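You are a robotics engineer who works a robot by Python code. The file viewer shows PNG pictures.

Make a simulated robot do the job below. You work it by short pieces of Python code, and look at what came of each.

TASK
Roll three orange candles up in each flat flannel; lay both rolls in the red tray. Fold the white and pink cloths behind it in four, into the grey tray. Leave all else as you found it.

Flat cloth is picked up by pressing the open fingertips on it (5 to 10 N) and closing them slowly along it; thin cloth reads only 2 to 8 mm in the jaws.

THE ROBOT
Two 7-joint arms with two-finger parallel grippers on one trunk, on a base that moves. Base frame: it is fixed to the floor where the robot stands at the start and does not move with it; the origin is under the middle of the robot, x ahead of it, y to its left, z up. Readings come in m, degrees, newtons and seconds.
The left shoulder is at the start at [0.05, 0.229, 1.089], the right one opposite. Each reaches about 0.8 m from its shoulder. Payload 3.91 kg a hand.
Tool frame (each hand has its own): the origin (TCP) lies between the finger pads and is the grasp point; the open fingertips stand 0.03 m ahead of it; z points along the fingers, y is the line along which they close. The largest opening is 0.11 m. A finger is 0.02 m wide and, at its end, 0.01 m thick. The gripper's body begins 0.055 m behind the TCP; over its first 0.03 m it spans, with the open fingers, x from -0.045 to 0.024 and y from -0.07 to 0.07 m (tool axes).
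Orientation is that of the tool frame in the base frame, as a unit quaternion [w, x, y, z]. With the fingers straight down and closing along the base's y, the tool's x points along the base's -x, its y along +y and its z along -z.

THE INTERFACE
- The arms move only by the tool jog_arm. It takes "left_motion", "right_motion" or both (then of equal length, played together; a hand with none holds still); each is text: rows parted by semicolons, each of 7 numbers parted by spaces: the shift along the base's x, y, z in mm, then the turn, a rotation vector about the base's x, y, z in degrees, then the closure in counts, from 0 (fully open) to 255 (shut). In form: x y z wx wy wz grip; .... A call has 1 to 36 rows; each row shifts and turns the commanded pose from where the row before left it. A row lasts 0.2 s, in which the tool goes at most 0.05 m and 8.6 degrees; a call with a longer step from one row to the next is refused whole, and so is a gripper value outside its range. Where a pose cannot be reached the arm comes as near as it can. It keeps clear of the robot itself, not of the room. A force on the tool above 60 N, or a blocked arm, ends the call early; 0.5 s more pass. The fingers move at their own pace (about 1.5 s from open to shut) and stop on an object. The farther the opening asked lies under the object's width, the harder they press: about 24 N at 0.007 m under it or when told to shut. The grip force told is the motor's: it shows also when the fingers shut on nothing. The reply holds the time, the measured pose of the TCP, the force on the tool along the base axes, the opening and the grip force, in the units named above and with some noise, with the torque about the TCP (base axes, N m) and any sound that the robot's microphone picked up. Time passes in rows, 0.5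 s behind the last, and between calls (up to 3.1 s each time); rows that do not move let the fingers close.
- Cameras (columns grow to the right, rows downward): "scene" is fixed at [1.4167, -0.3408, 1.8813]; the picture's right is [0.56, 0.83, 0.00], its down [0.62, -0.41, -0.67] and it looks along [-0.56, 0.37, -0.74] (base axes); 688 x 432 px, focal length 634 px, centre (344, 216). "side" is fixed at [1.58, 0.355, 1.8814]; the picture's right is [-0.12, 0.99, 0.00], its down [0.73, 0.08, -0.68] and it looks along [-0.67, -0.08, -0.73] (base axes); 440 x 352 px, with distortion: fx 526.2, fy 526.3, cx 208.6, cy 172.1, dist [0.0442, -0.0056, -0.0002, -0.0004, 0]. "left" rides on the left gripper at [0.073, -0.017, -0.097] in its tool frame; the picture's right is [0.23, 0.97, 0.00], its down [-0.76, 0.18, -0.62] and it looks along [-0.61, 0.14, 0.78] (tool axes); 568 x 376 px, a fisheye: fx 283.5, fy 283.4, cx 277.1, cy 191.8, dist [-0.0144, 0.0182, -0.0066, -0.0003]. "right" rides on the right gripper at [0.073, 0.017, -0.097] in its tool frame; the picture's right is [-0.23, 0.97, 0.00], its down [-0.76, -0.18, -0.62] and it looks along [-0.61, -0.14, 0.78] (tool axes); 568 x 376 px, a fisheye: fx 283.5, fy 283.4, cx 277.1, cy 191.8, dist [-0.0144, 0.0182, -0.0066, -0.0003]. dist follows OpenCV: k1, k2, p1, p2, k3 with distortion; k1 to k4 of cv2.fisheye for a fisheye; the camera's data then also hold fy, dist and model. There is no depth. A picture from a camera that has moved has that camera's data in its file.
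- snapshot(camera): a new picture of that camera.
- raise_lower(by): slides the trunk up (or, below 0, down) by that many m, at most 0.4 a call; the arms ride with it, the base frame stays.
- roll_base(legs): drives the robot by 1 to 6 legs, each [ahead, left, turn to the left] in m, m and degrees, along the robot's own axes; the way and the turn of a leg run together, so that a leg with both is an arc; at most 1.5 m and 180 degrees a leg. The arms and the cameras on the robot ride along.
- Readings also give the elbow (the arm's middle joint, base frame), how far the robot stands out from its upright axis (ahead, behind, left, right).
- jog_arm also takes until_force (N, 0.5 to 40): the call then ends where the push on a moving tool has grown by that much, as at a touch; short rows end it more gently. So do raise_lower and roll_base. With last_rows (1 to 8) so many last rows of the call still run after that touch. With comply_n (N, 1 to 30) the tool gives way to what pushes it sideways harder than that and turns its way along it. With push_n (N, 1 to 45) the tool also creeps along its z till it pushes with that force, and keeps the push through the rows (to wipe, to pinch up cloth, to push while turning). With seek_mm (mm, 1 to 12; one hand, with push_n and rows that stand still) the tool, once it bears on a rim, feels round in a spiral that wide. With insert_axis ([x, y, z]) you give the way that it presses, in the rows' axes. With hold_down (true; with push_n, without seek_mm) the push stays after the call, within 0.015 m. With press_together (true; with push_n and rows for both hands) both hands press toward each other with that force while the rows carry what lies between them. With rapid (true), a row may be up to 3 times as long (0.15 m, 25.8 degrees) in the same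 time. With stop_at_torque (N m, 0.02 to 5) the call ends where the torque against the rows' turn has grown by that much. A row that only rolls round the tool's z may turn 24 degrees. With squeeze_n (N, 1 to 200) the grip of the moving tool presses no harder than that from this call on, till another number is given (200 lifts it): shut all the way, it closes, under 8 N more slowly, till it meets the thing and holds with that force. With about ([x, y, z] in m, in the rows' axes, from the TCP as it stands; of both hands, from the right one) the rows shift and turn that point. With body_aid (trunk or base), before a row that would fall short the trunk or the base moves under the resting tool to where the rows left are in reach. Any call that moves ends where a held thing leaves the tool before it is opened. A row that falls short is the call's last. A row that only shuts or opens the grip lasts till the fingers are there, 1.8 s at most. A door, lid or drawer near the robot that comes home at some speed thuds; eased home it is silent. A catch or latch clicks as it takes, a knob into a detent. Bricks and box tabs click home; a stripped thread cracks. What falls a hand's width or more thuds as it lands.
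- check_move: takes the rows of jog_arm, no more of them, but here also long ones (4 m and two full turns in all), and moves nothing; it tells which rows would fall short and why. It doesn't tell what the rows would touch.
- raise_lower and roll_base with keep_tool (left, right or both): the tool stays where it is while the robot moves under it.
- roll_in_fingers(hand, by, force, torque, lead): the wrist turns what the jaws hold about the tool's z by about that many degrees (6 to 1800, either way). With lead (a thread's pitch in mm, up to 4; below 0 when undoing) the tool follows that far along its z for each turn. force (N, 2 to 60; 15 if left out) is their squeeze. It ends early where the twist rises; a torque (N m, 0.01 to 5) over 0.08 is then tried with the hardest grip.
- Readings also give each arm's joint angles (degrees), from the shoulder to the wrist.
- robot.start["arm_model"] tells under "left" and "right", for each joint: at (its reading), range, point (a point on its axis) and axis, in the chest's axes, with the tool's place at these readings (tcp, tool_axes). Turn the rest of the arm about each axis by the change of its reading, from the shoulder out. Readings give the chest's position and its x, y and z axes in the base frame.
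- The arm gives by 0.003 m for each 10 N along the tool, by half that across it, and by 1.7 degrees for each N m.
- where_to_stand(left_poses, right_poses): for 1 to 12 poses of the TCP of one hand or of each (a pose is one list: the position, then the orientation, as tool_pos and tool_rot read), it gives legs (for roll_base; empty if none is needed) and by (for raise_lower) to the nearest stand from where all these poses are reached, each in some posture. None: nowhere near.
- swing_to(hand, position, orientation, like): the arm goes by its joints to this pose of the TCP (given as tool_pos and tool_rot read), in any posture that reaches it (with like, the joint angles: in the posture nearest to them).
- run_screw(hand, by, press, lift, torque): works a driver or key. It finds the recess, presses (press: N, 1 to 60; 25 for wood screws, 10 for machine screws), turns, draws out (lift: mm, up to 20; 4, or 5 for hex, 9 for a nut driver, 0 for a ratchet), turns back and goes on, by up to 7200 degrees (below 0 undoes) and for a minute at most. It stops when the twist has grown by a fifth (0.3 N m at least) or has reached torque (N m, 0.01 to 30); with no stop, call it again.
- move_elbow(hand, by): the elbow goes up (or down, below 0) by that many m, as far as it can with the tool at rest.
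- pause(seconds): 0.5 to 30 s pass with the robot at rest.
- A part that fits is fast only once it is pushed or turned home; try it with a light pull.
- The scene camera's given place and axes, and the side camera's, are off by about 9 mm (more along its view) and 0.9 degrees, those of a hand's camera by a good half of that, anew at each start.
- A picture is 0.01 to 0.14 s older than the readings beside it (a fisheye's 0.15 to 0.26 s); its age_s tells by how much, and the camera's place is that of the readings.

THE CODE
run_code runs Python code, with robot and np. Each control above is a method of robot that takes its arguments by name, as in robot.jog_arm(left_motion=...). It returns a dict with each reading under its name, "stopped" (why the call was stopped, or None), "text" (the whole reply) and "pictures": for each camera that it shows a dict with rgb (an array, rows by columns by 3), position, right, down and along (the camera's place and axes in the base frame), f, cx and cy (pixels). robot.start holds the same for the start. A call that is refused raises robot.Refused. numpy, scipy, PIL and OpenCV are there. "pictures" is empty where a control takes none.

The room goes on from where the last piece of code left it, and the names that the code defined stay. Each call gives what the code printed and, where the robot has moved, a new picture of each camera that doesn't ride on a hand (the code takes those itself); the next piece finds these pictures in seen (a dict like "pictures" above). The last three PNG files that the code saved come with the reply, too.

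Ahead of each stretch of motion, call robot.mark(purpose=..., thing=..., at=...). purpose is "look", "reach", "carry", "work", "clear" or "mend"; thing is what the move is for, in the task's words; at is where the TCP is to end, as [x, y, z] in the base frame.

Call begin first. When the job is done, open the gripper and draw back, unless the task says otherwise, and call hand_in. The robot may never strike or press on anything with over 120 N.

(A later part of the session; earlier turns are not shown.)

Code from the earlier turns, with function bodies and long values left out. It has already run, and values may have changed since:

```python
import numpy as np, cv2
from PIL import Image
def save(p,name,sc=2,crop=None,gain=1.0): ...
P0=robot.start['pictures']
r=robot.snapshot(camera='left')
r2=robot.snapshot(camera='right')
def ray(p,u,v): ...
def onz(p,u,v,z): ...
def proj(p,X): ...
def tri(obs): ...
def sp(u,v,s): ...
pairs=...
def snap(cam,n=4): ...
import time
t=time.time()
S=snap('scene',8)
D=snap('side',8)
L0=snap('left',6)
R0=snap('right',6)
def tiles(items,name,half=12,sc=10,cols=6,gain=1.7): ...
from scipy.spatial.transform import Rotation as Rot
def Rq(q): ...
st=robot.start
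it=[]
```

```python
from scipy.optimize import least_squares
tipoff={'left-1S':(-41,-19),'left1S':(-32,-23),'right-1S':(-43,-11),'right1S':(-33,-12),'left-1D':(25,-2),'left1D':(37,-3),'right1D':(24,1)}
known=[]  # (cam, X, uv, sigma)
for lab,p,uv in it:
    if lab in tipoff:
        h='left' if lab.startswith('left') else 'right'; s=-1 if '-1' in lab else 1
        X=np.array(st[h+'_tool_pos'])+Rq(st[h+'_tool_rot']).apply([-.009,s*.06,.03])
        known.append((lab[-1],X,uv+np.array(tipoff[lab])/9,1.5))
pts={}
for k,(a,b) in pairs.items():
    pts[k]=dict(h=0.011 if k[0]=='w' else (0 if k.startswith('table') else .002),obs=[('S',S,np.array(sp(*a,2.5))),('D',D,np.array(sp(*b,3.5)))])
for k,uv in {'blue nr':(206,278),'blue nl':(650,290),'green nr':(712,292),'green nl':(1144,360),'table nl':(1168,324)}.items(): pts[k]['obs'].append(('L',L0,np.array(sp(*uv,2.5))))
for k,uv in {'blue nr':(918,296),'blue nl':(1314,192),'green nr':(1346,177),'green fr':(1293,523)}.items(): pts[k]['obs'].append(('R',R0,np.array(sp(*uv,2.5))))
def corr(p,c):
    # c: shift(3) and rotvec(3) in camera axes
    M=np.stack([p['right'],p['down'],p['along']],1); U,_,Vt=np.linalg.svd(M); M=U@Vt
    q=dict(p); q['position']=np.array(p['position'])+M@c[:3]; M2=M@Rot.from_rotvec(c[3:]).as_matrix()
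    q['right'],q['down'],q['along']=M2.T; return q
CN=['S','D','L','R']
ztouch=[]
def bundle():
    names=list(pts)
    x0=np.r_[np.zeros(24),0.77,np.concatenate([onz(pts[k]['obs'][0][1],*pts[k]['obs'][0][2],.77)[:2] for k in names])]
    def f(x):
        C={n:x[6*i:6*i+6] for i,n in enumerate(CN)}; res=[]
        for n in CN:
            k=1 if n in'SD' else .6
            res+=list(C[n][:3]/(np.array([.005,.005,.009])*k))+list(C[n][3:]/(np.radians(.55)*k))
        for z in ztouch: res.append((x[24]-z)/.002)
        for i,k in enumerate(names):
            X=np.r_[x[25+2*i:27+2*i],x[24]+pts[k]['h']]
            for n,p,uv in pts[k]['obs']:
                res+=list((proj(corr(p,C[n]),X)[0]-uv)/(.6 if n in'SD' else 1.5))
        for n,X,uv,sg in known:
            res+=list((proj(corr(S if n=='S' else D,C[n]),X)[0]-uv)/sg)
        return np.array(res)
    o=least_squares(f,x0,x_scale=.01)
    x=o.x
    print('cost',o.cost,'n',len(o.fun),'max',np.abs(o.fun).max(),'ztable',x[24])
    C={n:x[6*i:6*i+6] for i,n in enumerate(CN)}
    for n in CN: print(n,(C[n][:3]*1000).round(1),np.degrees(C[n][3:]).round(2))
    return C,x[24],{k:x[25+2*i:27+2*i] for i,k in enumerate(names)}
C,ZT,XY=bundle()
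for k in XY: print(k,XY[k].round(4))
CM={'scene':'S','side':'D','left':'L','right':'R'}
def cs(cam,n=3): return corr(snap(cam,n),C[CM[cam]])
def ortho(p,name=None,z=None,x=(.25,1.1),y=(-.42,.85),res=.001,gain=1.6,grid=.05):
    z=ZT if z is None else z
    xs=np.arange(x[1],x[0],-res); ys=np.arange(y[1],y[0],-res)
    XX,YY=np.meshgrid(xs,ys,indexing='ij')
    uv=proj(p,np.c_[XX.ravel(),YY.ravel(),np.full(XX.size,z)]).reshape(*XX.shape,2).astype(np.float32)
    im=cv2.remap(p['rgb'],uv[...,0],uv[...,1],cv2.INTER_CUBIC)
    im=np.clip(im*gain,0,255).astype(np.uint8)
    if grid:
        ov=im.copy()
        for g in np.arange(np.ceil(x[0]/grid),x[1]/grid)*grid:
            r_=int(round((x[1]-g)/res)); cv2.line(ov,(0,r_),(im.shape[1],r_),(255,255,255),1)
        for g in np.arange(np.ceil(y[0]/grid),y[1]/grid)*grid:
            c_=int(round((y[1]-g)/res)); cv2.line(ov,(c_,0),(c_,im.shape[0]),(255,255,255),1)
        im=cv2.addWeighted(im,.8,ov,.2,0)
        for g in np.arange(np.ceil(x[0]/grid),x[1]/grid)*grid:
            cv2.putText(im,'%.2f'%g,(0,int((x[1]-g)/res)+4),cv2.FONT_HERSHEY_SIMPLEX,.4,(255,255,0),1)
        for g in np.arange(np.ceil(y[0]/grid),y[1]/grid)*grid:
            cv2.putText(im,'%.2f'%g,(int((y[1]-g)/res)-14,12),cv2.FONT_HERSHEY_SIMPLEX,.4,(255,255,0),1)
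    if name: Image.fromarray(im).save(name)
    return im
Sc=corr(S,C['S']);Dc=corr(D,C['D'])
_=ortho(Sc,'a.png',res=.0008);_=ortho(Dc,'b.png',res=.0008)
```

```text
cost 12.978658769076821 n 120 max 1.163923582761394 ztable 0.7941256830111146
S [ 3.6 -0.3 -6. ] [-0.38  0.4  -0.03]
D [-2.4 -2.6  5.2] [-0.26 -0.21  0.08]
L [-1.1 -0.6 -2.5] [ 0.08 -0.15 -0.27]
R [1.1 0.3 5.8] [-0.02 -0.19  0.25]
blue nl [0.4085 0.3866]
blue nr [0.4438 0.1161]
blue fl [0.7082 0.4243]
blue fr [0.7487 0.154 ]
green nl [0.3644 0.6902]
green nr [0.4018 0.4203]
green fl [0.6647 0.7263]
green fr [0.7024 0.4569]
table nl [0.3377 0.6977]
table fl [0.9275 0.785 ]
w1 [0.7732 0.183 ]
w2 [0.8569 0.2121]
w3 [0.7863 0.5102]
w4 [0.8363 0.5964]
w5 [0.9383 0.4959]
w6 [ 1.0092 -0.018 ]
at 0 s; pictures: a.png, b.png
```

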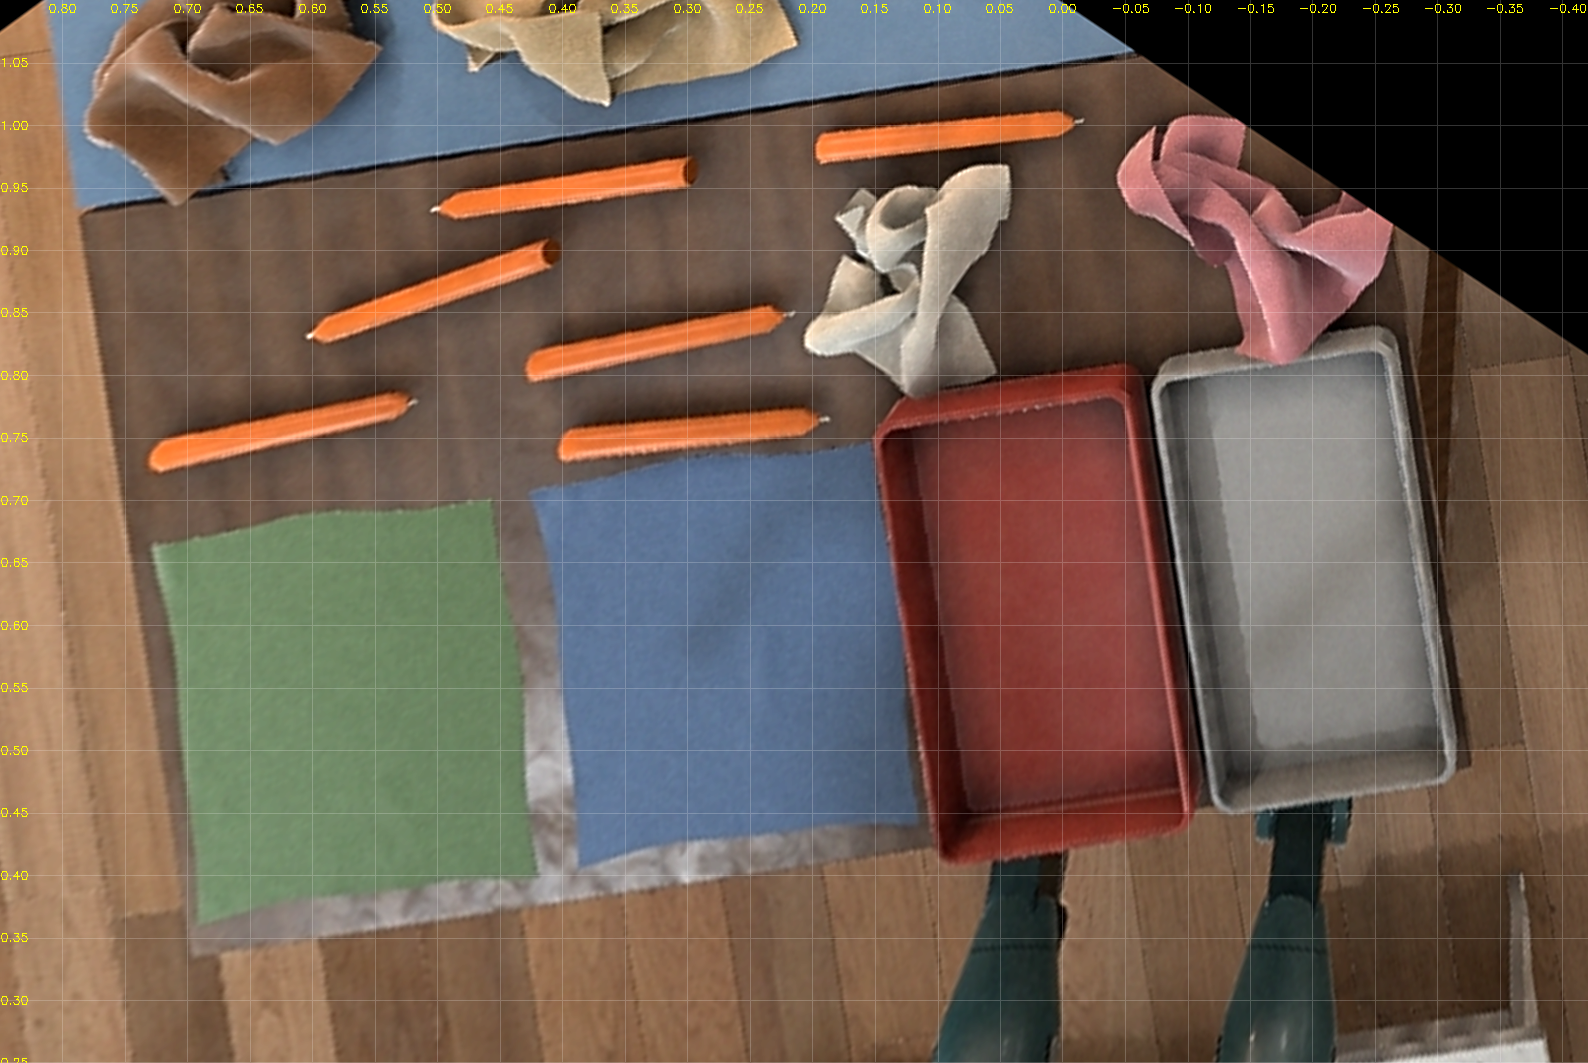

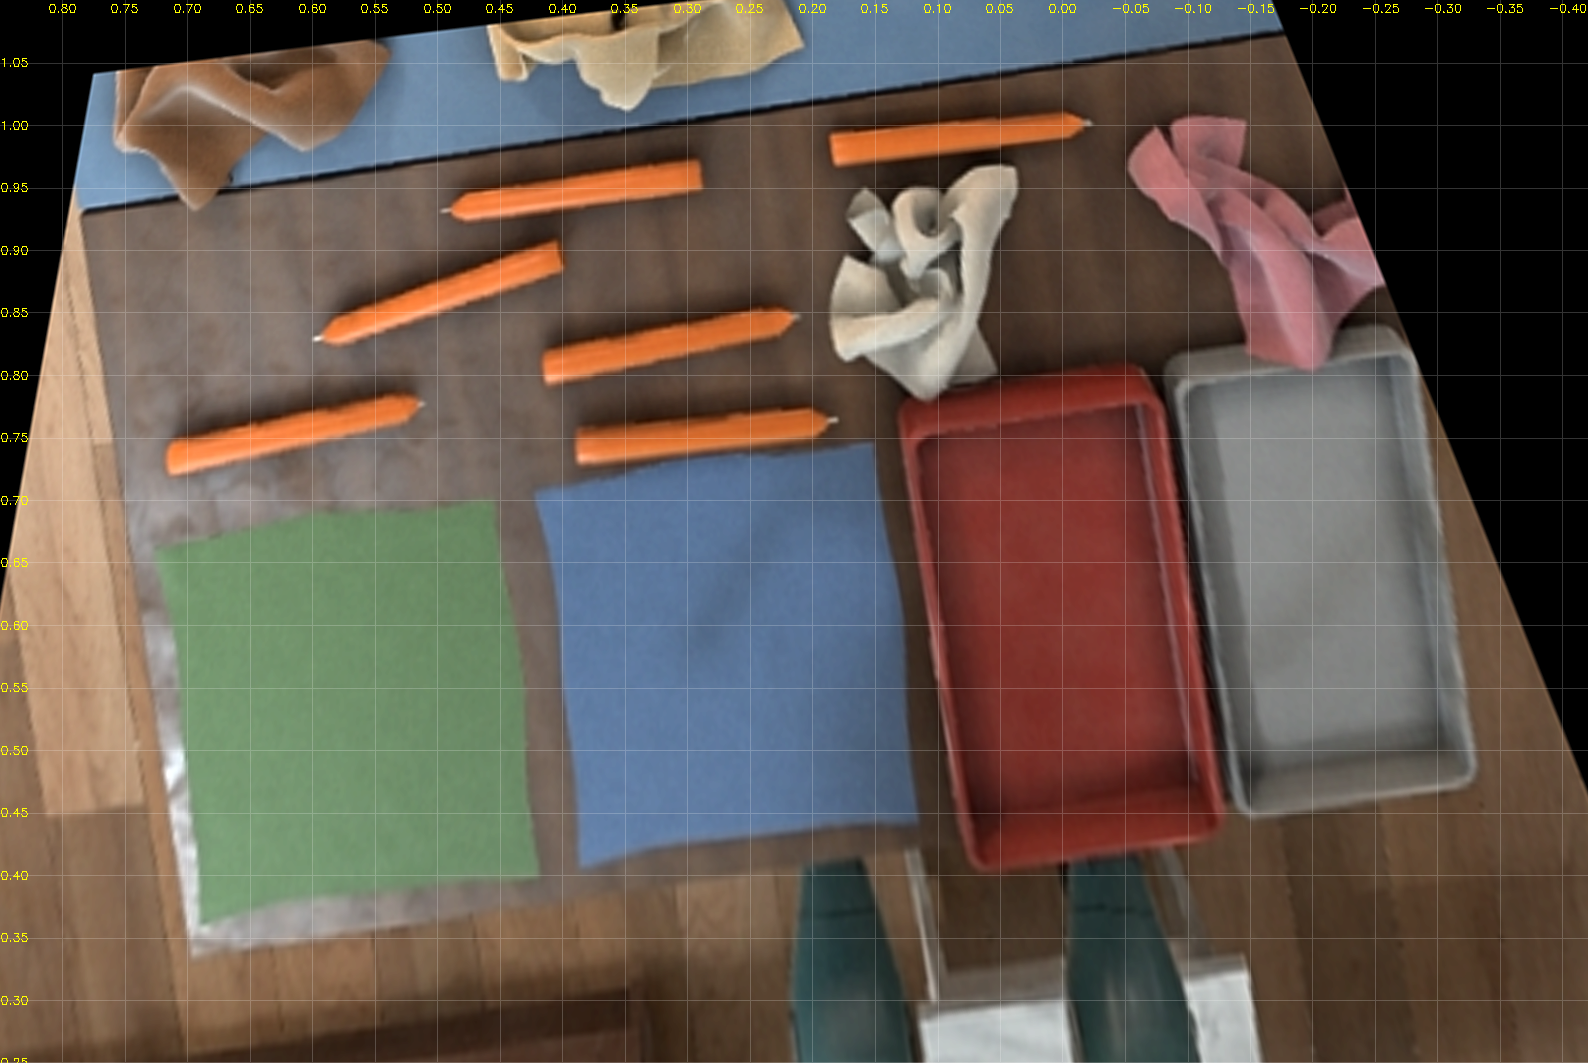

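```python
TH=np.radians(8.2); U=np.array([np.cos(TH),np.sin(TH),0]);V=np.array([-np.sin(TH),np.cos(TH),0]);Z=np.array([0,0,1.])
RT=Rot.from_rotvec([0,0,TH])
def W(u,v,h=0): return u*U+v*V+(ZT+h)*Z
def T(X): X=np.array(X); return np.array([X@U,X@V,X[2]-ZT])
def orthoT(p,name=None,h=0,x=(.38,1.1),y=(-.42,.70),res=.0008,gain=1.6,grid=.05,marks=()):
    xs=np.arange(x[1],x[0],-res); ys=np.arange(y[1],y[0],-res)
    XX,YY=np.meshgrid(xs,ys,indexing='ij')
    Pw=XX.ravel()[:,None]*U+YY.ravel()[:,None]*V+(ZT+h)*Z
    uv=proj(p,Pw).reshape(*XX.shape,2).astype(np.float32)
    im=cv2.remap(p['rgb'],uv[...,0],uv[...,1],cv2.INTER_CUBIC)
    im=np.clip(im*gain,0,255).astype(np.uint8)
    if grid:
        ov=im.copy()
        gx=np.arange(np.ceil(x[0]/grid),x[1]/grid)*grid; gy=np.arange(np.ceil(y[0]/grid),y[1]/grid)*grid
        for g in gx:
            r_=int(round((x[1]-g)/res)); cv2.line(ov,(0,r_),(im.shape[1],r_),(255,255,255),1)
        for g in gy:
            c_=int(round((y[1]-g)/res)); cv2.line(ov,(c_,0),(c_,im.shape[0]),(255,255,255),1)
        im=cv2.addWeighted(im,.82,ov,.18,0)
        for g in gx: cv2.putText(im,'%.2f'%g,(0,int((x[1]-g)/res)+4),cv2.FONT_HERSHEY_SIMPLEX,.4,(255,255,0),1)
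        for g in gy: cv2.putText(im,'%.2f'%g,(int((y[1]-g)/res)-14,12),cv2.FONT_HERSHEY_SIMPLEX,.4,(255,255,0),1)
    for m in marks: cv2.drawMarker(im,(int((y[1]-m[1])/res),int((x[1]-m[0])/res)),(0,255,255),cv2.MARKER_CROSS,12,1)
    if name: Image.fromarray(im).save(name)
    return im
_=orthoT(Dc,'a.png',h=.011)
for k in XY: print(k,T(np.r_[XY[k],ZT]).round(4))
from scipy import ndimage as ndi
def candles(p,h=.011,x=(.38,1.1),y=(-.42,.70)):
    res=.001
    im=orthoT(p,h=h,x=x,y=y,res=res,gain=1,grid=0).astype(float)
    hsv=cv2.cvtColor(im.astype(np.uint8),cv2.COLOR_RGB2HSV)
    m=(hsv[...,0]>=6)&(hsv[...,0]<=16)&(hsv[...,1]>165)&(hsv[...,2]>85)
    lab,n=ndi.label(m); out=[]
    for i in range(1,n+1):
        rr,cc=np.nonzero(lab==i)
        if len(rr)<1500: continue
        q=np.c_[x[1]-rr*res,y[1]-cc*res]; c=q.mean(0); w,e=np.linalg.eigh(np.cov((q-c).T)); a=e[:,1]*np.sign(e[1,1])
        s=(q-c)@a; mid=c+a*(s.min()+s.max())/2
        out.append((mid.round(4),round(float(np.degrees(np.arctan2(-a[0],a[1]))),1),round(s.max()-s.min(),3),round(len(rr)*res*res/(s.max()-s.min()),4)))
    return out
for p in(Sc,Dc):
    for c in candles(p): print(c)
    print()
print('red rim',T(tri([(Sc,*sp(646,453,2.5)),(Dc,*sp(574,438,3.5))])[0]),T(tri([(Sc,*sp(474,556,2.5)),(Dc,*sp(338,440,3.5))])[0]),T(tri([(Sc,*sp(716,794,2.5)),(Dc,*sp(292,757,3.5))])[0]),T(tri([(Sc,*sp(889,662,2.5)),(Dc,*sp(565,752,3.5))])[0]))
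print('grey rim',T(tri([(Sc,*sp(452,577,2.5)),(Dc,*sp(320,451,3.5))])[0]),T(tri([(Sc,*sp(263,690,2.5)),(Dc,*sp(98,456,3.5))])[0]),T(tri([(Sc,*sp(496,968,2.5)),(Dc,*sp(5,777,3.5))])[0]),T(tri([(Sc,*sp(690,818,2.5)),(Dc,*sp(268,773,3.5))])[0]))
# pelvis front: draw candidate points
im=cv2.resize(np.clip(S['rgb']*2.,0,255).astype(np.uint8)[:260,:300],None,fx=4,fy=4,interpolation=cv2.INTER_CUBIC)
im2=cv2.resize(np.clip(D['rgb']*2.,0,255).astype(np.uint8)[:140,:260],None,fx=5,fy=5,interpolation=cv2.INTER_CUBIC)
for z in(.5,.6,.7,.8,.9,1.0):
  for x in(0,.1,.2):
    for i_,p,s in((im,Sc,4),(im2,Dc,5)):
        q=(proj(p,[x,0,z])[0]+.5)*s; cv2.circle(i_,(int(q[0]),int(q[1])),3,(255,255,0),-1); cv2.putText(i_,'%.1f,%.1f'%(x,z),(int(q[0])+4,int(q[1])),cv2.FONT_HERSHEY_SIMPLEX,.4,(255,255,0),1)
Image.fromarray(im).save('b.png');Image.fromarray(im2).save('c.png')
```

```text
blue nl [0.4595 0.3244 0.    ]
blue nr [0.4558 0.0516 0.    ]
blue fl [0.7615 0.3189 0.    ]
blue fr [0.763  0.0457 0.    ]
green nl [0.4591 0.6312 0.    ]
green nr [0.4576 0.3587 0.    ]
green fl [0.7615 0.6241 0.    ]
green fr [0.7604 0.3521 0.    ]
table nl [0.4338 0.6424 0.    ]
table fl [1.03   0.6447 0.    ]
w1 [0.7914 0.0708 0.    ]
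w2 [0.8784 0.0877 0.    ]
w3 [0.851  0.3929 0.    ]
w4 [0.9128 0.471  0.    ]
w5 [0.9994 0.357  0.    ]
w6 [ 0.9963 -0.1618  0.    ]
(array([ 1.0009, -0.0534]), -3.1, np.float64(0.203), np.float64(0.0169))
(array([1.0015, 0.25  ]), 0.9, np.float64(0.196), np.float64(0.0165))
(array([0.9355, 0.368 ]), 11.6, np.float64(0.191), np.float64(0.015))
(array([0.8727, 0.1972]), 2.7, np.float64(0.205), np.float64(0.0157))
(array([0.8458, 0.5042]), 4.2, np.float64(0.211), np.float64(0.0153))
(array([0.7973, 0.1815]), -3.0, np.float64(0.203), np.float64(0.0166))

(array([ 0.9995, -0.0544]), -2.3, np.float64(0.198), np.float64(0.0202))
(array([1.0014, 0.2479]), -0.8, np.float64(0.196), np.float64(0.0172))
(array([0.9361, 0.3648]), 10.2, np.float64(0.195), np.float64(0.0164))
(array([0.8715, 0.1943]), 2.7, np.float64(0.197), np.float64(0.0199))
(array([0.8455, 0.4987]), 3.4, np.float64(0.198), np.float64(0.0176))
(array([0.7955, 0.1772]), -2.6, np.float64(0.194), np.float64(0.0196))

red rim [0.45362597 0.01776918 0.03554962] [ 0.46533177 -0.17651057  0.04854223] [ 0.79434263 -0.17090271  0.04524844] [0.78423261 0.02164183 0.0321514 ]
grey rim [ 0.45390464 -0.19654157  0.02606852] [ 0.45670814 -0.3798967   0.02821055] [ 0.79493326 -0.37561249  0.0308509 ] [ 0.78755366 -0.19248074  0.02185678]
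at 0 s; pictures: a.png, b.png, c.png
```

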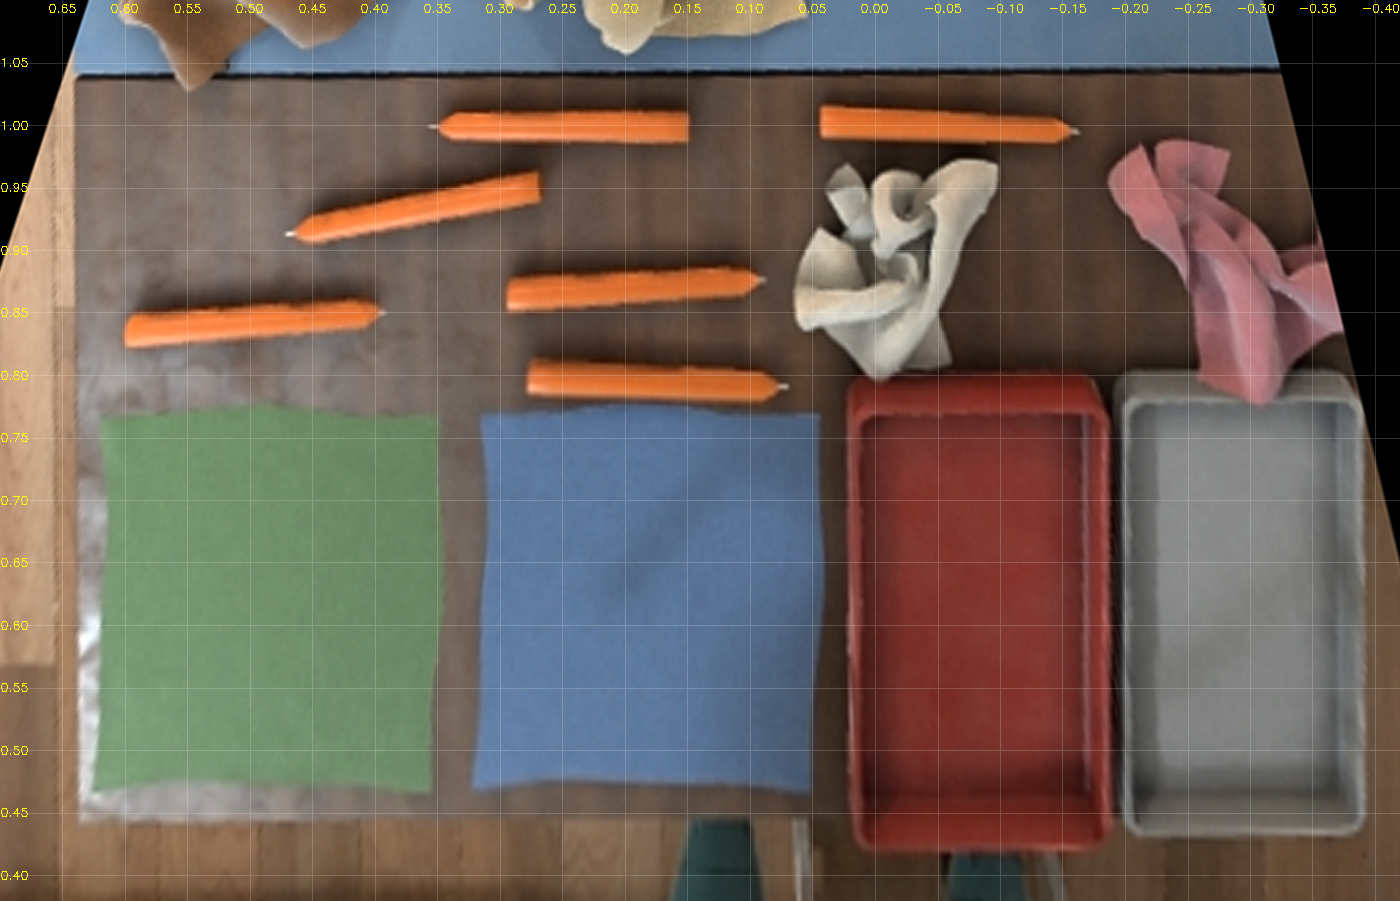

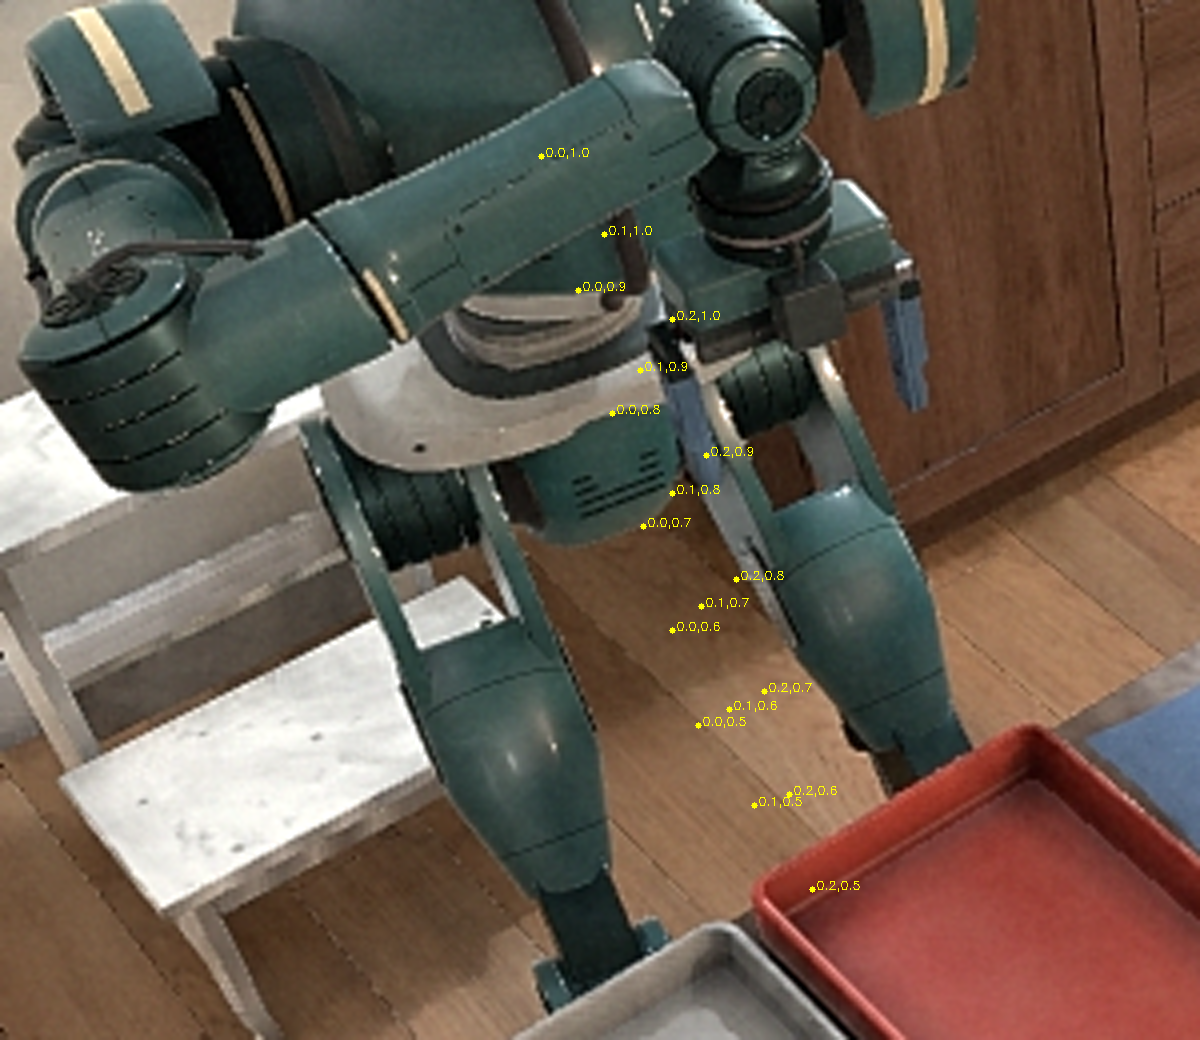

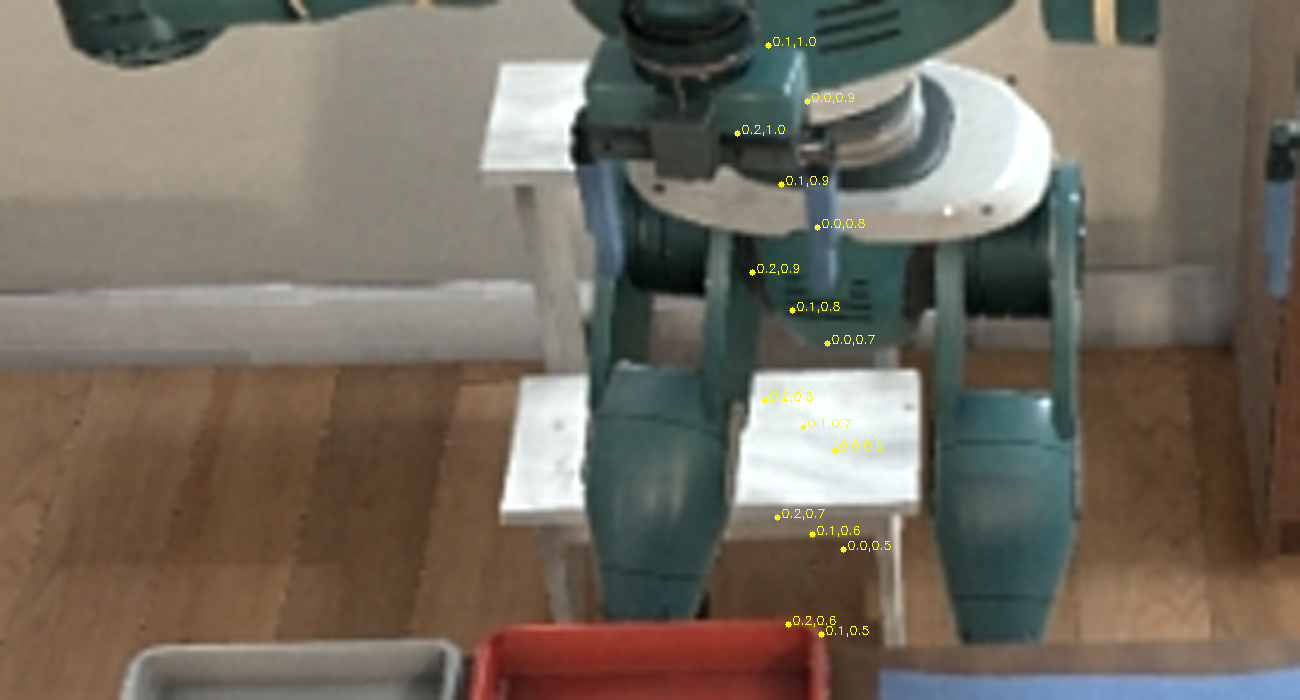

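```python
print('knee',tri([(Sc,*sp(530,750,4)),(Dc,*sp(660,500,5))]),tri([(Sc,*sp(880,600,4)),(Dc,*sp(1005,515,5))]))
print('pelvis',tri([(Sc,*sp(620,500,4)),(Dc,*sp(835,305,5))]))
print('ankle',tri([(Sc,*sp(570,860,4)),(Dc,*sp(655,575,5))]))
RD=Rot.from_matrix(np.array([[-1,0,0],[0,1,0],[0,0,-1.]]))
def ori(yaw=0,pitch=0,roll=0,table=True):
    # yaw about vertical; pitch about v (+ = wrist away from robot); roll about u (+ = wrist to the right)
    r_=Rot.from_rotvec([0,np.radians(pitch),0])*Rot.from_rotvec([np.radians(roll),0,0])*Rot.from_rotvec([0,0,np.radians(yaw)])*RD
    return RT*r_ if table else r_
def qw(R_): q=R_.as_quat(); return [q[3],q[0],q[1],q[2]]
def rowsfrom(p,R_,way):
    out=[]
    for q,Rn in way:
        d=(np.array(q)-p)*1000; w=np.degrees((Rn*R_.inv()).as_rotvec())
        out.append(' '.join('%.2f'%a for a in np.r_[d,w])+' 0'); p=np.array(q);R_=Rn
    return '; '.join(out)
def emu(hand,u0,v0,way,dz=0):
    w=[(np.array([u-u0,v-v0,ZT+h-dz]),ori(*o,table=False)) for (u,v,h),o in way]
    m=rowsfrom(np.array(st[hand+'_tool_pos']),Rq(st[hand+'_tool_rot']),w)
    return robot.check_move(**{hand+'_motion':m})
a=emu('left',.30,.18,[((.846,.499,.1),(-90,0)),((.846,.499,.033),(-90,0)),((.56,.49,.04),(-90,0)),((.936,.365,.033),(-80,0)),((1.0,.248,.033),(-90,-15))])
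print(a)
a=emu('right',.30,.18,[((.834,.186,.1),(90,0)),((.834,.186,.033),(90,0)),((.56,.185,.04),(90,0)),((1.0,-.054,.033),(90,-15))])
print(a)
print(robot.where_to_stand(right_poses=[list(W(1.0,-.054,.033))+qw(ori(90,0))],left_poses=[list(W(1.0,.248,.033))+qw(ori(-90,0))]))
```

```text
knee (array([ 0.04049112, -0.13028722,  0.57627958]), [0.004, 0.004]) (array([0.06178132, 0.14014838, 0.60250626]), [0.0021, 0.0021])
pelvis (array([-0.04033984, -0.00129223,  0.70043485]), [0.0035, 0.0035])
ankle (array([ 0.08249381, -0.13483183,  0.51917683]), [0.0092, 0.0092])
{'stopped': None, 'text': 'left hand would fall short: row 2, 4, 5 (row 2: joint 1, 2 at its end (1 is at the shoulder); short by 0.004 m and 0.0 degrees; no clear posture reaches the last pose from here; it does with the base 0.1 m ahead and 0.0 to the left; it does with the tool turned by [0.0, -30.0, 0.0] degrees about the base axes; with body_aid the robot looks for a place from which the rows are in reach)', 'left hand would fall short': 'row 2, 4, 5 (row 2: joint 1, 2 at its end (1 is at the shoulder); short by 0.004 m and 0.0 degrees; no clear posture reaches the last pose from here; it does with the base 0.1 m ahead and 0.0 to the left; it does with the tool turned by [0.0, -30.0, 0.0] degrees about the base axes; with body_aid the robot looks for a place from which the rows are in reach)', 'pictures': {}}
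{'stopped': None, 'text': 'right hand would fall short: row 1, 2, 3, 4 (row 1: joint 7 at its end (1 is at the shoulder); short by 0.07 m and 28.0 degrees; another posture of the arm reaches the last pose; with body_aid the robot looks for a place from which the rows are in reach)', 'right hand would fall short': 'row 1, 2, 3, 4 (row 1: joint 7 at its end (1 is at the shoulder); short by 0.07 m and 28.0 degrees; another posture of the arm reaches the last pose; with body_aid the robot looks for a place from which the rows are in reach)', 'pictures': {}}
{'stopped': None, 'text': 'legs: None\nby: None', 'legs': None, 'by': None, 'pictures': {}}
at 0 s; pictures: scene, side
```

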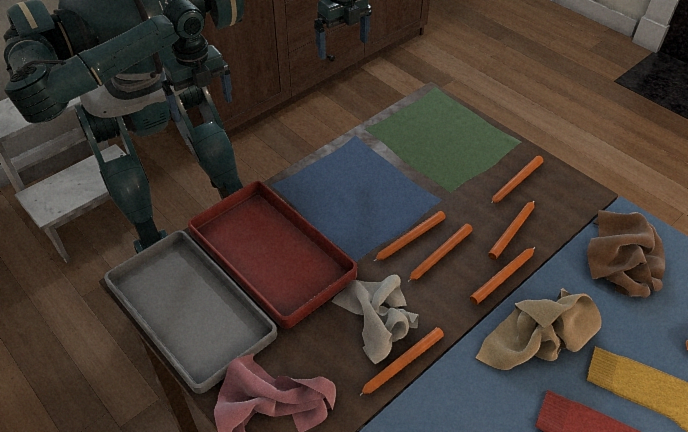

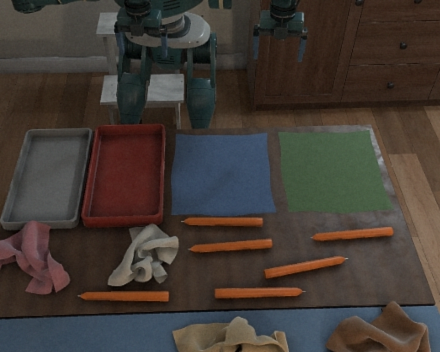

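```python
AM=st['arm_model']
def rod(a,t):
    K=np.array([[0,-a[2],a[1]],[a[2],0,-a[0]],[-a[1],a[0],0]]); return np.eye(3)+np.sin(t)*K+(1-np.cos(t))*K@K
def fk(hand,q,full=False):
    m=AM[hand]; R_=np.eye(3); t=np.zeros(3); P=[];A=[]
    for i in range(7):
        a=np.array(m['axis'][i]);a=a/np.linalg.norm(a); p=np.array(m['point'][i])
        P.append(R_@p+t);A.append(R_@a)
        Ri=rod(a,np.radians(q[i]-m['at'][i])); t=t+R_@(p-Ri@p); R_=R_@Ri
    X=R_@np.array(m['tcp'])+t; M=R_@np.array(m['tool_axes']).T
    return (X,M,np.array(P),np.array(A)) if full else (X,M)
def ik(hand,X,Rm,q0,n=60):
    lo,hi=np.array(AM[hand]['range']).T; q=np.array(q0,float)
    for k in range(n):
        x,M,P,A=fk(hand,q,True)
        e=np.r_[X-x,.3*Rot.from_matrix(Rm@M.T).as_rotvec()]
        if np.linalg.norm(e)<2e-4: break
        J=np.vstack([np.cross(A,x-P).T,.3*A.T])
        w=np.ones(7)
        for _ in range(3):
            Jw=J*w; dq=w*(Jw.T@np.linalg.solve(Jw@Jw.T+1e-4*np.eye(6),e))
            bad=((q<=lo+.01)&(dq<0))|((q>=hi-.01)&(dq>0))
            if not bad.any(): break
            w[bad]=0
        dq=np.degrees(dq); dq*=min(1,15/max(np.abs(dq).max(),1e-9)); q=np.clip(q+dq,lo,hi)
    return q,np.linalg.norm(e)
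for h in('left','right'):
    print(h,[a.round(3) for a in fk(h,np.zeros(7),True)])
for v,h,yw in((-.054,'right',90),(-.054,'right',-90),(.248,'left',-90),(.248,'left',90)):
  for t in(0,-10,-20,-30):
    r_=robot.where_to_stand(**{h+'_poses':[list(W(1.0,v,.033))+qw(ori(yw,t))]})
    l=r_['legs']; print(h,yw,t,l,r_['by'], None if not l else T([l[0][0],l[0][1],ZT]).round(3))
```

```text
left [array([ 0.05 ,  0.229, -0.8  ]), array([[-1., -0., -0.],
       [-0.,  1., -0.],
       [ 0., -0., -1.]]), array([[ 0.05 ,  0.165,  0.   ],
       [ 0.05 ,  0.229,  0.   ],
       [ 0.05 ,  0.229, -0.093],
       [ 0.07 ,  0.229, -0.31 ],
       [ 0.05 ,  0.229, -0.406],
       [ 0.05 ,  0.229, -0.61 ],
       [ 0.05 ,  0.229, -0.665]]), array([[ 0., -1.,  0.],
       [ 1.,  0.,  0.],
       [ 0.,  0.,  1.],
       [ 0., -1.,  0.],
       [ 0.,  0.,  1.],
       [ 0., -1.,  0.],
       [ 0.,  0.,  1.]])]
right [array([ 0.05 , -0.229, -0.8  ]), array([[-1., -0.,  0.],
       [-0.,  1., -0.],
       [-0., -0., -1.]]), array([[ 0.05 , -0.165,  0.   ],
       [ 0.05 , -0.229,  0.   ],
       [ 0.05 , -0.229, -0.093],
       [ 0.07 , -0.229, -0.31 ],
       [ 0.05 , -0.229, -0.406],
       [ 0.05 , -0.229, -0.61 ],
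       [ 0.05 , -0.229, -0.665]]), array([[ 0., -1.,  0.],
       [-1.,  0., -0.],
       [ 0., -0., -1.],
       [-0., -1.,  0.],
       [ 0., -0., -1.],
       [-0., -1.,  0.],
       [ 0., -0., -1.]])]
right 90 0 [[0.225, 0.0, 0.0], [0.0, 0.0, 90.0]] 0.0 [ 0.223 -0.032  0.   ]
right 90 -10 [[0.225, 0.0, 0.0], [0.0, 0.0, 90.0]] 0.0 [ 0.223 -0.032  0.   ]
right 90 -20 [[0.225, 0.0, 0.0], [0.0, 0.0, 90.0]] 0.0 [ 0.223 -0.032  0.   ]
right 90 -30 [[0.225, 0.0, 0.0], [0.0, 0.0, 60.0]] 0.0 [ 0.223 -0.032  0.   ]
right -90 0 [[0.225, 0.0, 0.0], [0.0, 0.0, 90.0]] 0.0 [ 0.223 -0.032  0.   ]
right -90 -10 [[0.225, 0.0, 0.0], [0.0, 0.0, 90.0]] 0.0 [ 0.223 -0.032  0.   ]
right -90 -20 [[0.225, 0.0, 0.0], [0.0, 0.0, 90.0]] 0.0 [ 0.223 -0.032  0.   ]
right -90 -30 [[0.225, 0.0, 0.0], [0.0, 0.0, 60.0]] 0.0 [ 0.223 -0.032  0.   ]
left -90 0 [[0.225, 0.15, 0.0], [0.0, 0.0, -60.0]] -0.2 [0.244 0.116 0.   ]
left -90 -10 [[0.225, 0.15, 0.0], [0.0, 0.0, -60.0]] -0.2 [0.244 0.116 0.   ]
left -90 -20 [[0.225, 0.15, 0.0], [0.0, 0.0, -60.0]] -0.2 [0.244 0.116 0.   ]
left -90 -30 [[0.225, 0.075, 0.0], [0.0, 0.0, -30.0]] -0.1 [0.233 0.042 0.   ]
left 90 0 [[0.225, 0.15, 0.0], [0.0, 0.0, -60.0]] -0.2 [0.244 0.116 0.   ]
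left 90 -10 [[0.225, 0.15, 0.0], [0.0, 0.0, -60.0]] -0.2 [0.244 0.116 0.   ]
left 90 -20 [[0.225, 0.15, 0.0], [0.0, 0.0, -60.0]] -0.2 [0.244 0.116 0.   ]
left 90 -30 [[0.225, 0.075, 0.0], [0.0, 0.0, -30.0]] -0.1 [0.233 0.042 0.   ]
at 0 s; pictures: scene, side
```

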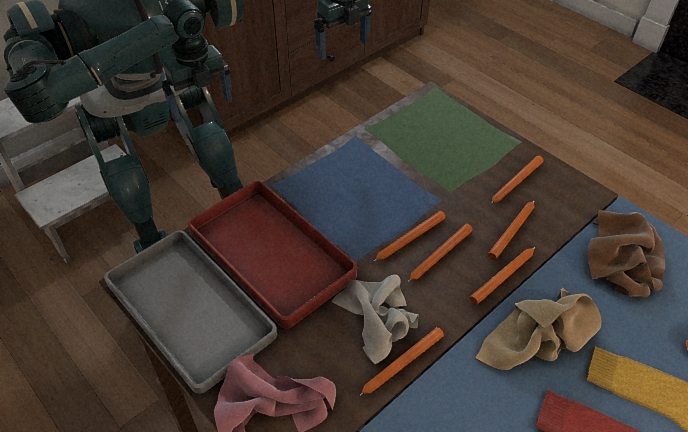

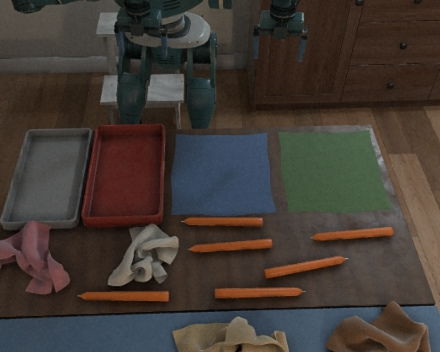

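```python
for vc in(.18,.1,.28):
 for u in(.80,.86,.9,.94,.98):
    r_=robot.where_to_stand(left_poses=[list(W(u,vc+.229,.033))+qw(ori(-90,0))],right_poses=[list(W(u,vc-.229,.033))+qw(ori(90,0))])
    l=r_['legs']; print(vc,u,l,r_['by'], None if not l else T([l[0][0],l[0][1],ZT]).round(3))
save(S,'a.png',5,crop=(60,100,280,290),gain=2.5)
```

```text
0.18 0.8 [[0.225, 0.225, 0.0]] 0.0 [0.255 0.191 0.   ]
0.18 0.86 [[0.225, 0.3, 0.0], [0.0, 0.0, 15.0]] -0.1 [0.265 0.265 0.   ]
0.18 0.9 None None None
0.18 0.94 None None None
0.18 0.98 None None None
0.1 0.8 [[0.3, 0.0, 0.0], [0.0, 0.0, 15.0]] 0.0 [ 0.297 -0.043  0.   ]
0.1 0.86 [[0.3, 0.0, 0.0], [0.0, 0.0, 15.0]] -0.1 [ 0.297 -0.043  0.   ]
0.1 0.9 None None None
0.1 0.94 None None None
0.1 0.98 None None None
0.28 0.8 [[0.225, 0.3, 0.0]] 0.0 [0.265 0.265 0.   ]
0.28 0.86 [[0.225, 0.3, 0.0]] -0.1 [0.265 0.265 0.   ]
0.28 0.9 None None None
0.28 0.94 None None None
0.28 0.98 None None None
at 0 s; pictures: scene, side, a.png
```

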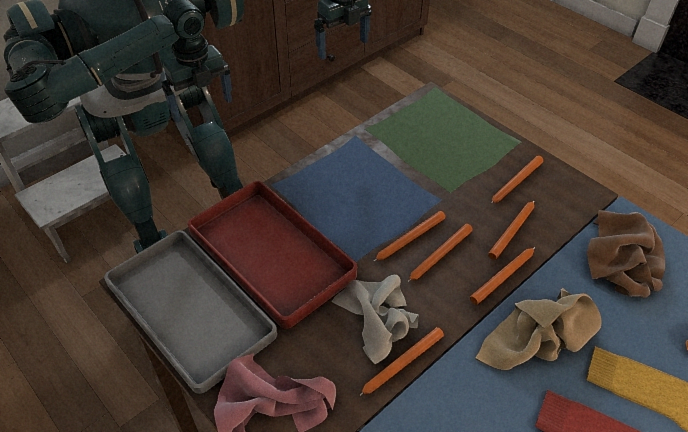

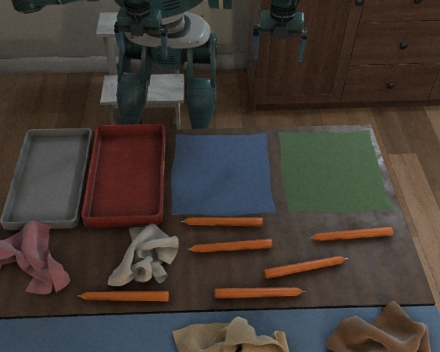

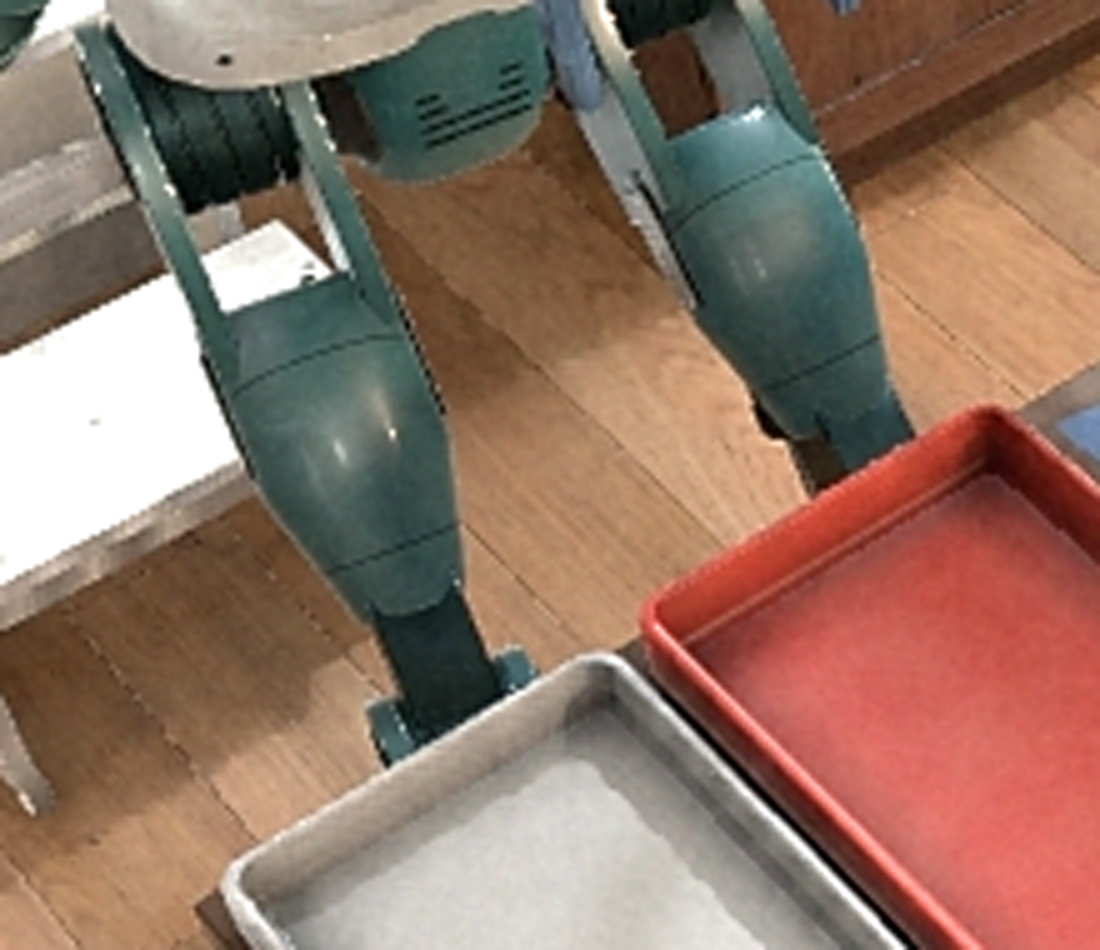

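```python
def iks(hand,stand,uvh,o,q0,dz=0):
    u0,v0=stand[:2]; hd=np.radians(stand[2]) if len(stand)>2 else 0
    Rh=Rot.from_rotvec([0,0,-hd])
    X=Rh.apply([uvh[0]-u0,uvh[1]-v0,ZT+uvh[2]-1.0894-dz])
    q,e=ik(hand,X,(Rh*ori(*o,table=False)).as_matrix(),q0)
    return q,e,fk(hand,q,True)[2][3]
qn=[50,45,-40,80,70,-85,-60]
for hand,v,sg in(('left',.255,-1),('right',-.06,1)):
    q=qn
    for stand,uvh,o in [((.295,.097),(.88,v,.2),(90*sg,-15)),((.295,.097),(.985,v,.09),(90*sg,-18)),((.295,.097),(.992,v,.033),(90*sg,-16)),((.28,.335),(.565,.335-sg*.15,.04),(90*sg,0)),((.28,.335),(.936 if sg<0 else .87,.365 if sg<0 else .195,.033),(90*sg,-5)),
        ((.21,.185),(.47,.185-sg*.068,.03),(90*sg,0)),((.21,.185),(.6,.185-sg*.068,.07),(90*sg,30)),((.21,.185),(.77,.185-sg*.068,.07),(90*sg,0))]:
        q,e,el=iks(hand,stand,uvh,o,q); print(hand,uvh,q.round(0),round(e,4),el.round(2))
```

```text
left (0.88, 0.255, 0.2) [  78.   23.  -52.   78.   59. -108.  -49.] 0.0 [ 0.34  0.34 -0.05]
left (0.985, 0.255, 0.09) [ 77.  10. -57.  41.  51. -82. -66.] 0.0 [ 0.35  0.27 -0.06]
left (0.992, 0.255, 0.033) [ 76.   4. -58.  25.  51. -74. -72.] 0.0001 [ 0.35  0.23 -0.07]
left (0.565, 0.485, 0.04) [  41.   41.  -55.  138.   64. -114.  -10.] 0.0 [ 0.22  0.42 -0.18]
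left (0.936, 0.365, 0.033) [ 78. -11. -60.  18.  53. -83. -63.] 0.0153 [ 0.35  0.15 -0.05]
left (0.47, 0.253, 0.03) [  47.   25.  -69.  134.   60. -115.    5.] 0.0001 [ 0.26  0.34 -0.19]
left (0.6, 0.253, 0.07) [  66.   20.  -67.   88.   95. -115.  -20.] 0.0 [ 0.32  0.32 -0.12]
left (0.77, 0.253, 0.07) [ 75.  13. -70.  65.  70. -98. -42.] 0.0002 [ 0.35  0.28 -0.07]
right (0.88, -0.06, 0.2) [  78.   23.  -52.   78.   59. -108.  -48.] 0.0 [ 0.34 -0.34 -0.05]
right (0.985, -0.06, 0.09) [ 77.  10. -57.  41.  51. -82. -66.] 0.0 [ 0.35 -0.27 -0.06]
right (0.992, -0.06, 0.033) [ 76.   4. -58.  25.  51. -74. -72.] 0.0001 [ 0.35 -0.23 -0.07]
right (0.565, 0.18500000000000003, 0.04) [  41.   41.  -55.  138.   64. -114.  -10.] 0.0 [ 0.22 -0.42 -0.18]
right (0.87, 0.195, 0.033) [ 65.  18. -57.  65.  55. -96. -53.] 0.0 [ 0.33 -0.31 -0.12]
right (0.47, 0.11699999999999999, 0.03) [  47.   25.  -69.  134.   60. -115.    4.] 0.0 [ 0.26 -0.34 -0.19]
right (0.6, 0.11699999999999999, 0.07) [  66.   20.  -67.   88.   95. -115.  -20.] 0.0 [ 0.32 -0.32 -0.12]
right (0.77, 0.11699999999999999, 0.07) [ 75.  13. -70.  65.  70. -98. -42.] 0.0002 [ 0.35 -0.28 -0.07]
at 0 s; pictures: none, as the robot has not moved
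```

```python
last=dict(st)
def upd(r_,show=True):
    global last
    last={**last,**{k:v for k,v in r_.items() if k!='pictures'}}
    if show:
        s='t=%.1f stopped=%s'%(last['time_s'],r_.get('stopped'))
        for h in('left','right'):
            s+='\n  %s uvh=%s F=%s w=%.4f gf=%.1f'%(h[0],T(last[h+'_tool_pos']).round(4),np.round(last[h+'_force'],1),last[h+'_grip_width'],last[h+'_gripper_force'])
        print(s)
        extra=[k for k in r_ if k not in st]
        for k in extra: print('  ',k,':',r_[k])
    return r_
def stand():
    x,y,h=last['robot x, y, heading']; return np.r_[T([x,y,ZT])[:2],h-np.degrees(TH)]
def drive(u0,v0,hd=0,**kw):
    x,y,h=last['robot x, y, heading']; d=W(u0,v0)[:2]-[x,y]; turn=np.degrees(TH)+hd-h
    a=np.radians(h+turn/2); l=[float(d@[np.cos(a),np.sin(a)]),float(d@[-np.sin(a),np.cos(a)]),float(turn)]
    r_=upd(robot.roll_base(legs=[l],**kw)); print('stand',stand().round(4)); return r_
robot.mark(purpose='reach',thing='orange candles',at=list(W(.83,.19,.2)))
r_=drive(.292,.11)
print(r_['text'])
```

```text
t=2.3 stopped=None
  l uvh=[0.6288 0.5016 0.2469] F=[-0.1  0.2  0.2] w=0.1100 gf=0.1
  r uvh=[0.6389 0.126  0.2409] F=[ 0.1 -0.2  0.3] w=0.1100 gf=0.2
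stand [0.2921 0.1065 0.2   ]
time_s: 2.3
left_tool_pos: [0.5508, 0.5862, 1.041]
left_tool_rot: [-0.004, -0.072, 0.997, 0.001]
left_force: [-0.1, 0.2, 0.2]
left_ft_torque: [-0.05, -0.01, 0.0]
left_grip_width: 0.11
left_gripper_force: 0.1
left_joint angles: [4.8, 119.8, 3.8, 115.0, 120.7, -85.8, 23.7]
left_elbow: [0.259, 0.6491, 1.2459]
right_tool_pos: [0.6144, 0.2158, 1.035]
right_tool_rot: [-0.001, -0.067, 0.998, -0.003]
right_force: [0.1, -0.2, 0.3]
right_ft_torque: [0.04, 0.01, 0.01]
right_grip_width: 0.11
right_gripper_force: 0.2
right_joint angles: [104.2, 12.2, -79.4, 102.8, -73.1, 100.2, -86.3]
right_elbow: [0.654, -0.0759, 1.168]
trunk travel left (down, up): [-0.309, 0.194]
robot x, y, heading: [0.2739, 0.1471, 8.4]
stands out: [0.41, 0.3, 0.57, 0.33]
chest position: [0.2724, 0.1484, 1.0895]
chest axes: [[0.9901, 0.1403, -0.0003], [-0.1403, 0.9901, -0.0002], [0.0003, 0.0002, 1.0]]
at 2 s; pictures: scene, side
```

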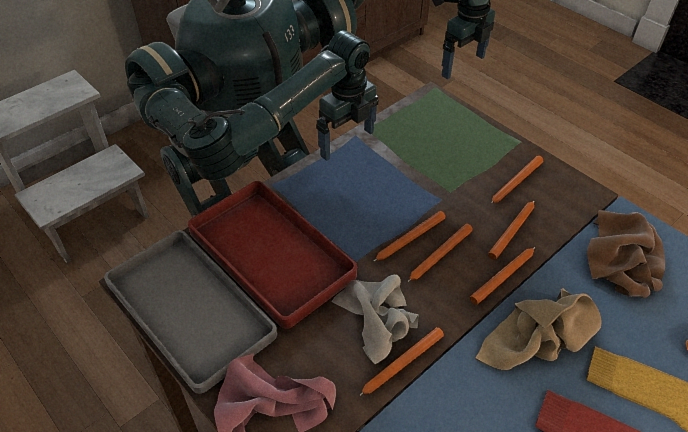

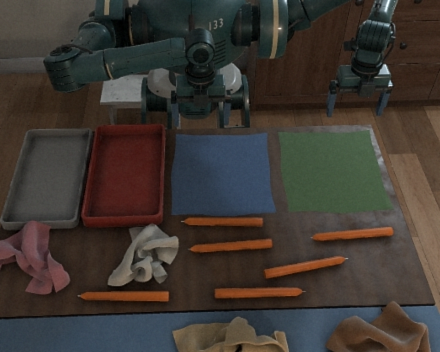

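```python
sd=stand()
qR,e,el=iks('right',sd,(.81,.16,.19),(90,-8),qn); print(qR.round(0),e,el.round(2))
qL,e,el=iks('left',sd,(.88,.39,.19),(-82,-12),qn); print(qL.round(0),e,el.round(2))
L1=snap('left',3);R1=snap('right',3);S1=snap('scene',3);D1=snap('side',3);st1=dict(last)
robot.mark(purpose='reach',thing='orange candles',at=list(W(.81,.16,.19)))
r_=upd(robot.swing_to(hand='right',position=list(W(.81,.16,.19)),orientation=qw(ori(90,-8)),like=[float(a) for a in qR]))
print(last['right_joint angles'],last['right_elbow'])
robot.mark(purpose='reach',thing='orange candle',at=list(W(.88,.39,.19)))
r_=upd(robot.swing_to(hand='left',position=list(W(.88,.39,.19)),orientation=qw(ori(-82,-12)),like=[float(a) for a in qL]))
print(last['left_joint angles'],last['left_elbow'])
L2=snap('left',3);R2=snap('right',3);S2=snap('scene',3);D2=snap('side',3);st2=dict(last)
save(L2,'a.png',2.5,gain=1.5);save(R2,'b.png',2.5,gain=1.5)
```

```text
[  81.   -5.  -58.   67.   59. -112.  -29.] 6.187375771396184e-06 [ 0.36 -0.19 -0.04]
[  75.   35.  -48.   75.   61. -107.  -55.] 0.0001404951339890482 [ 0.31  0.4  -0.05]
t=8.0 stopped=None
  l uvh=[0.629  0.5018 0.2471] F=[-0.2  0.2  0. ] w=0.1100 gf=0.0
  r uvh=[0.8101 0.1603 0.1902] F=[-0.1  0.   0.3] w=0.1100 gf=0.0
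[80.3, -5.3, -57.1, 66.8, 57.9, -112.2, -29.7] [0.6492, 0.0168, 1.048]
t=11.5 stopped=None
  l uvh=[0.8806 0.39   0.1899] F=[0.1 0.1 0.1] w=0.1100 gf=0.1
  r uvh=[0.8104 0.1602 0.1901] F=[-0.2  0.   0.1] w=0.1100 gf=0.0
[75.4, 35.5, -48.0, 74.8, 61.1, -107.3, -55.1] [0.5191, 0.585, 1.0369]
at 11 s; pictures: scene, side, a.png, b.png
```

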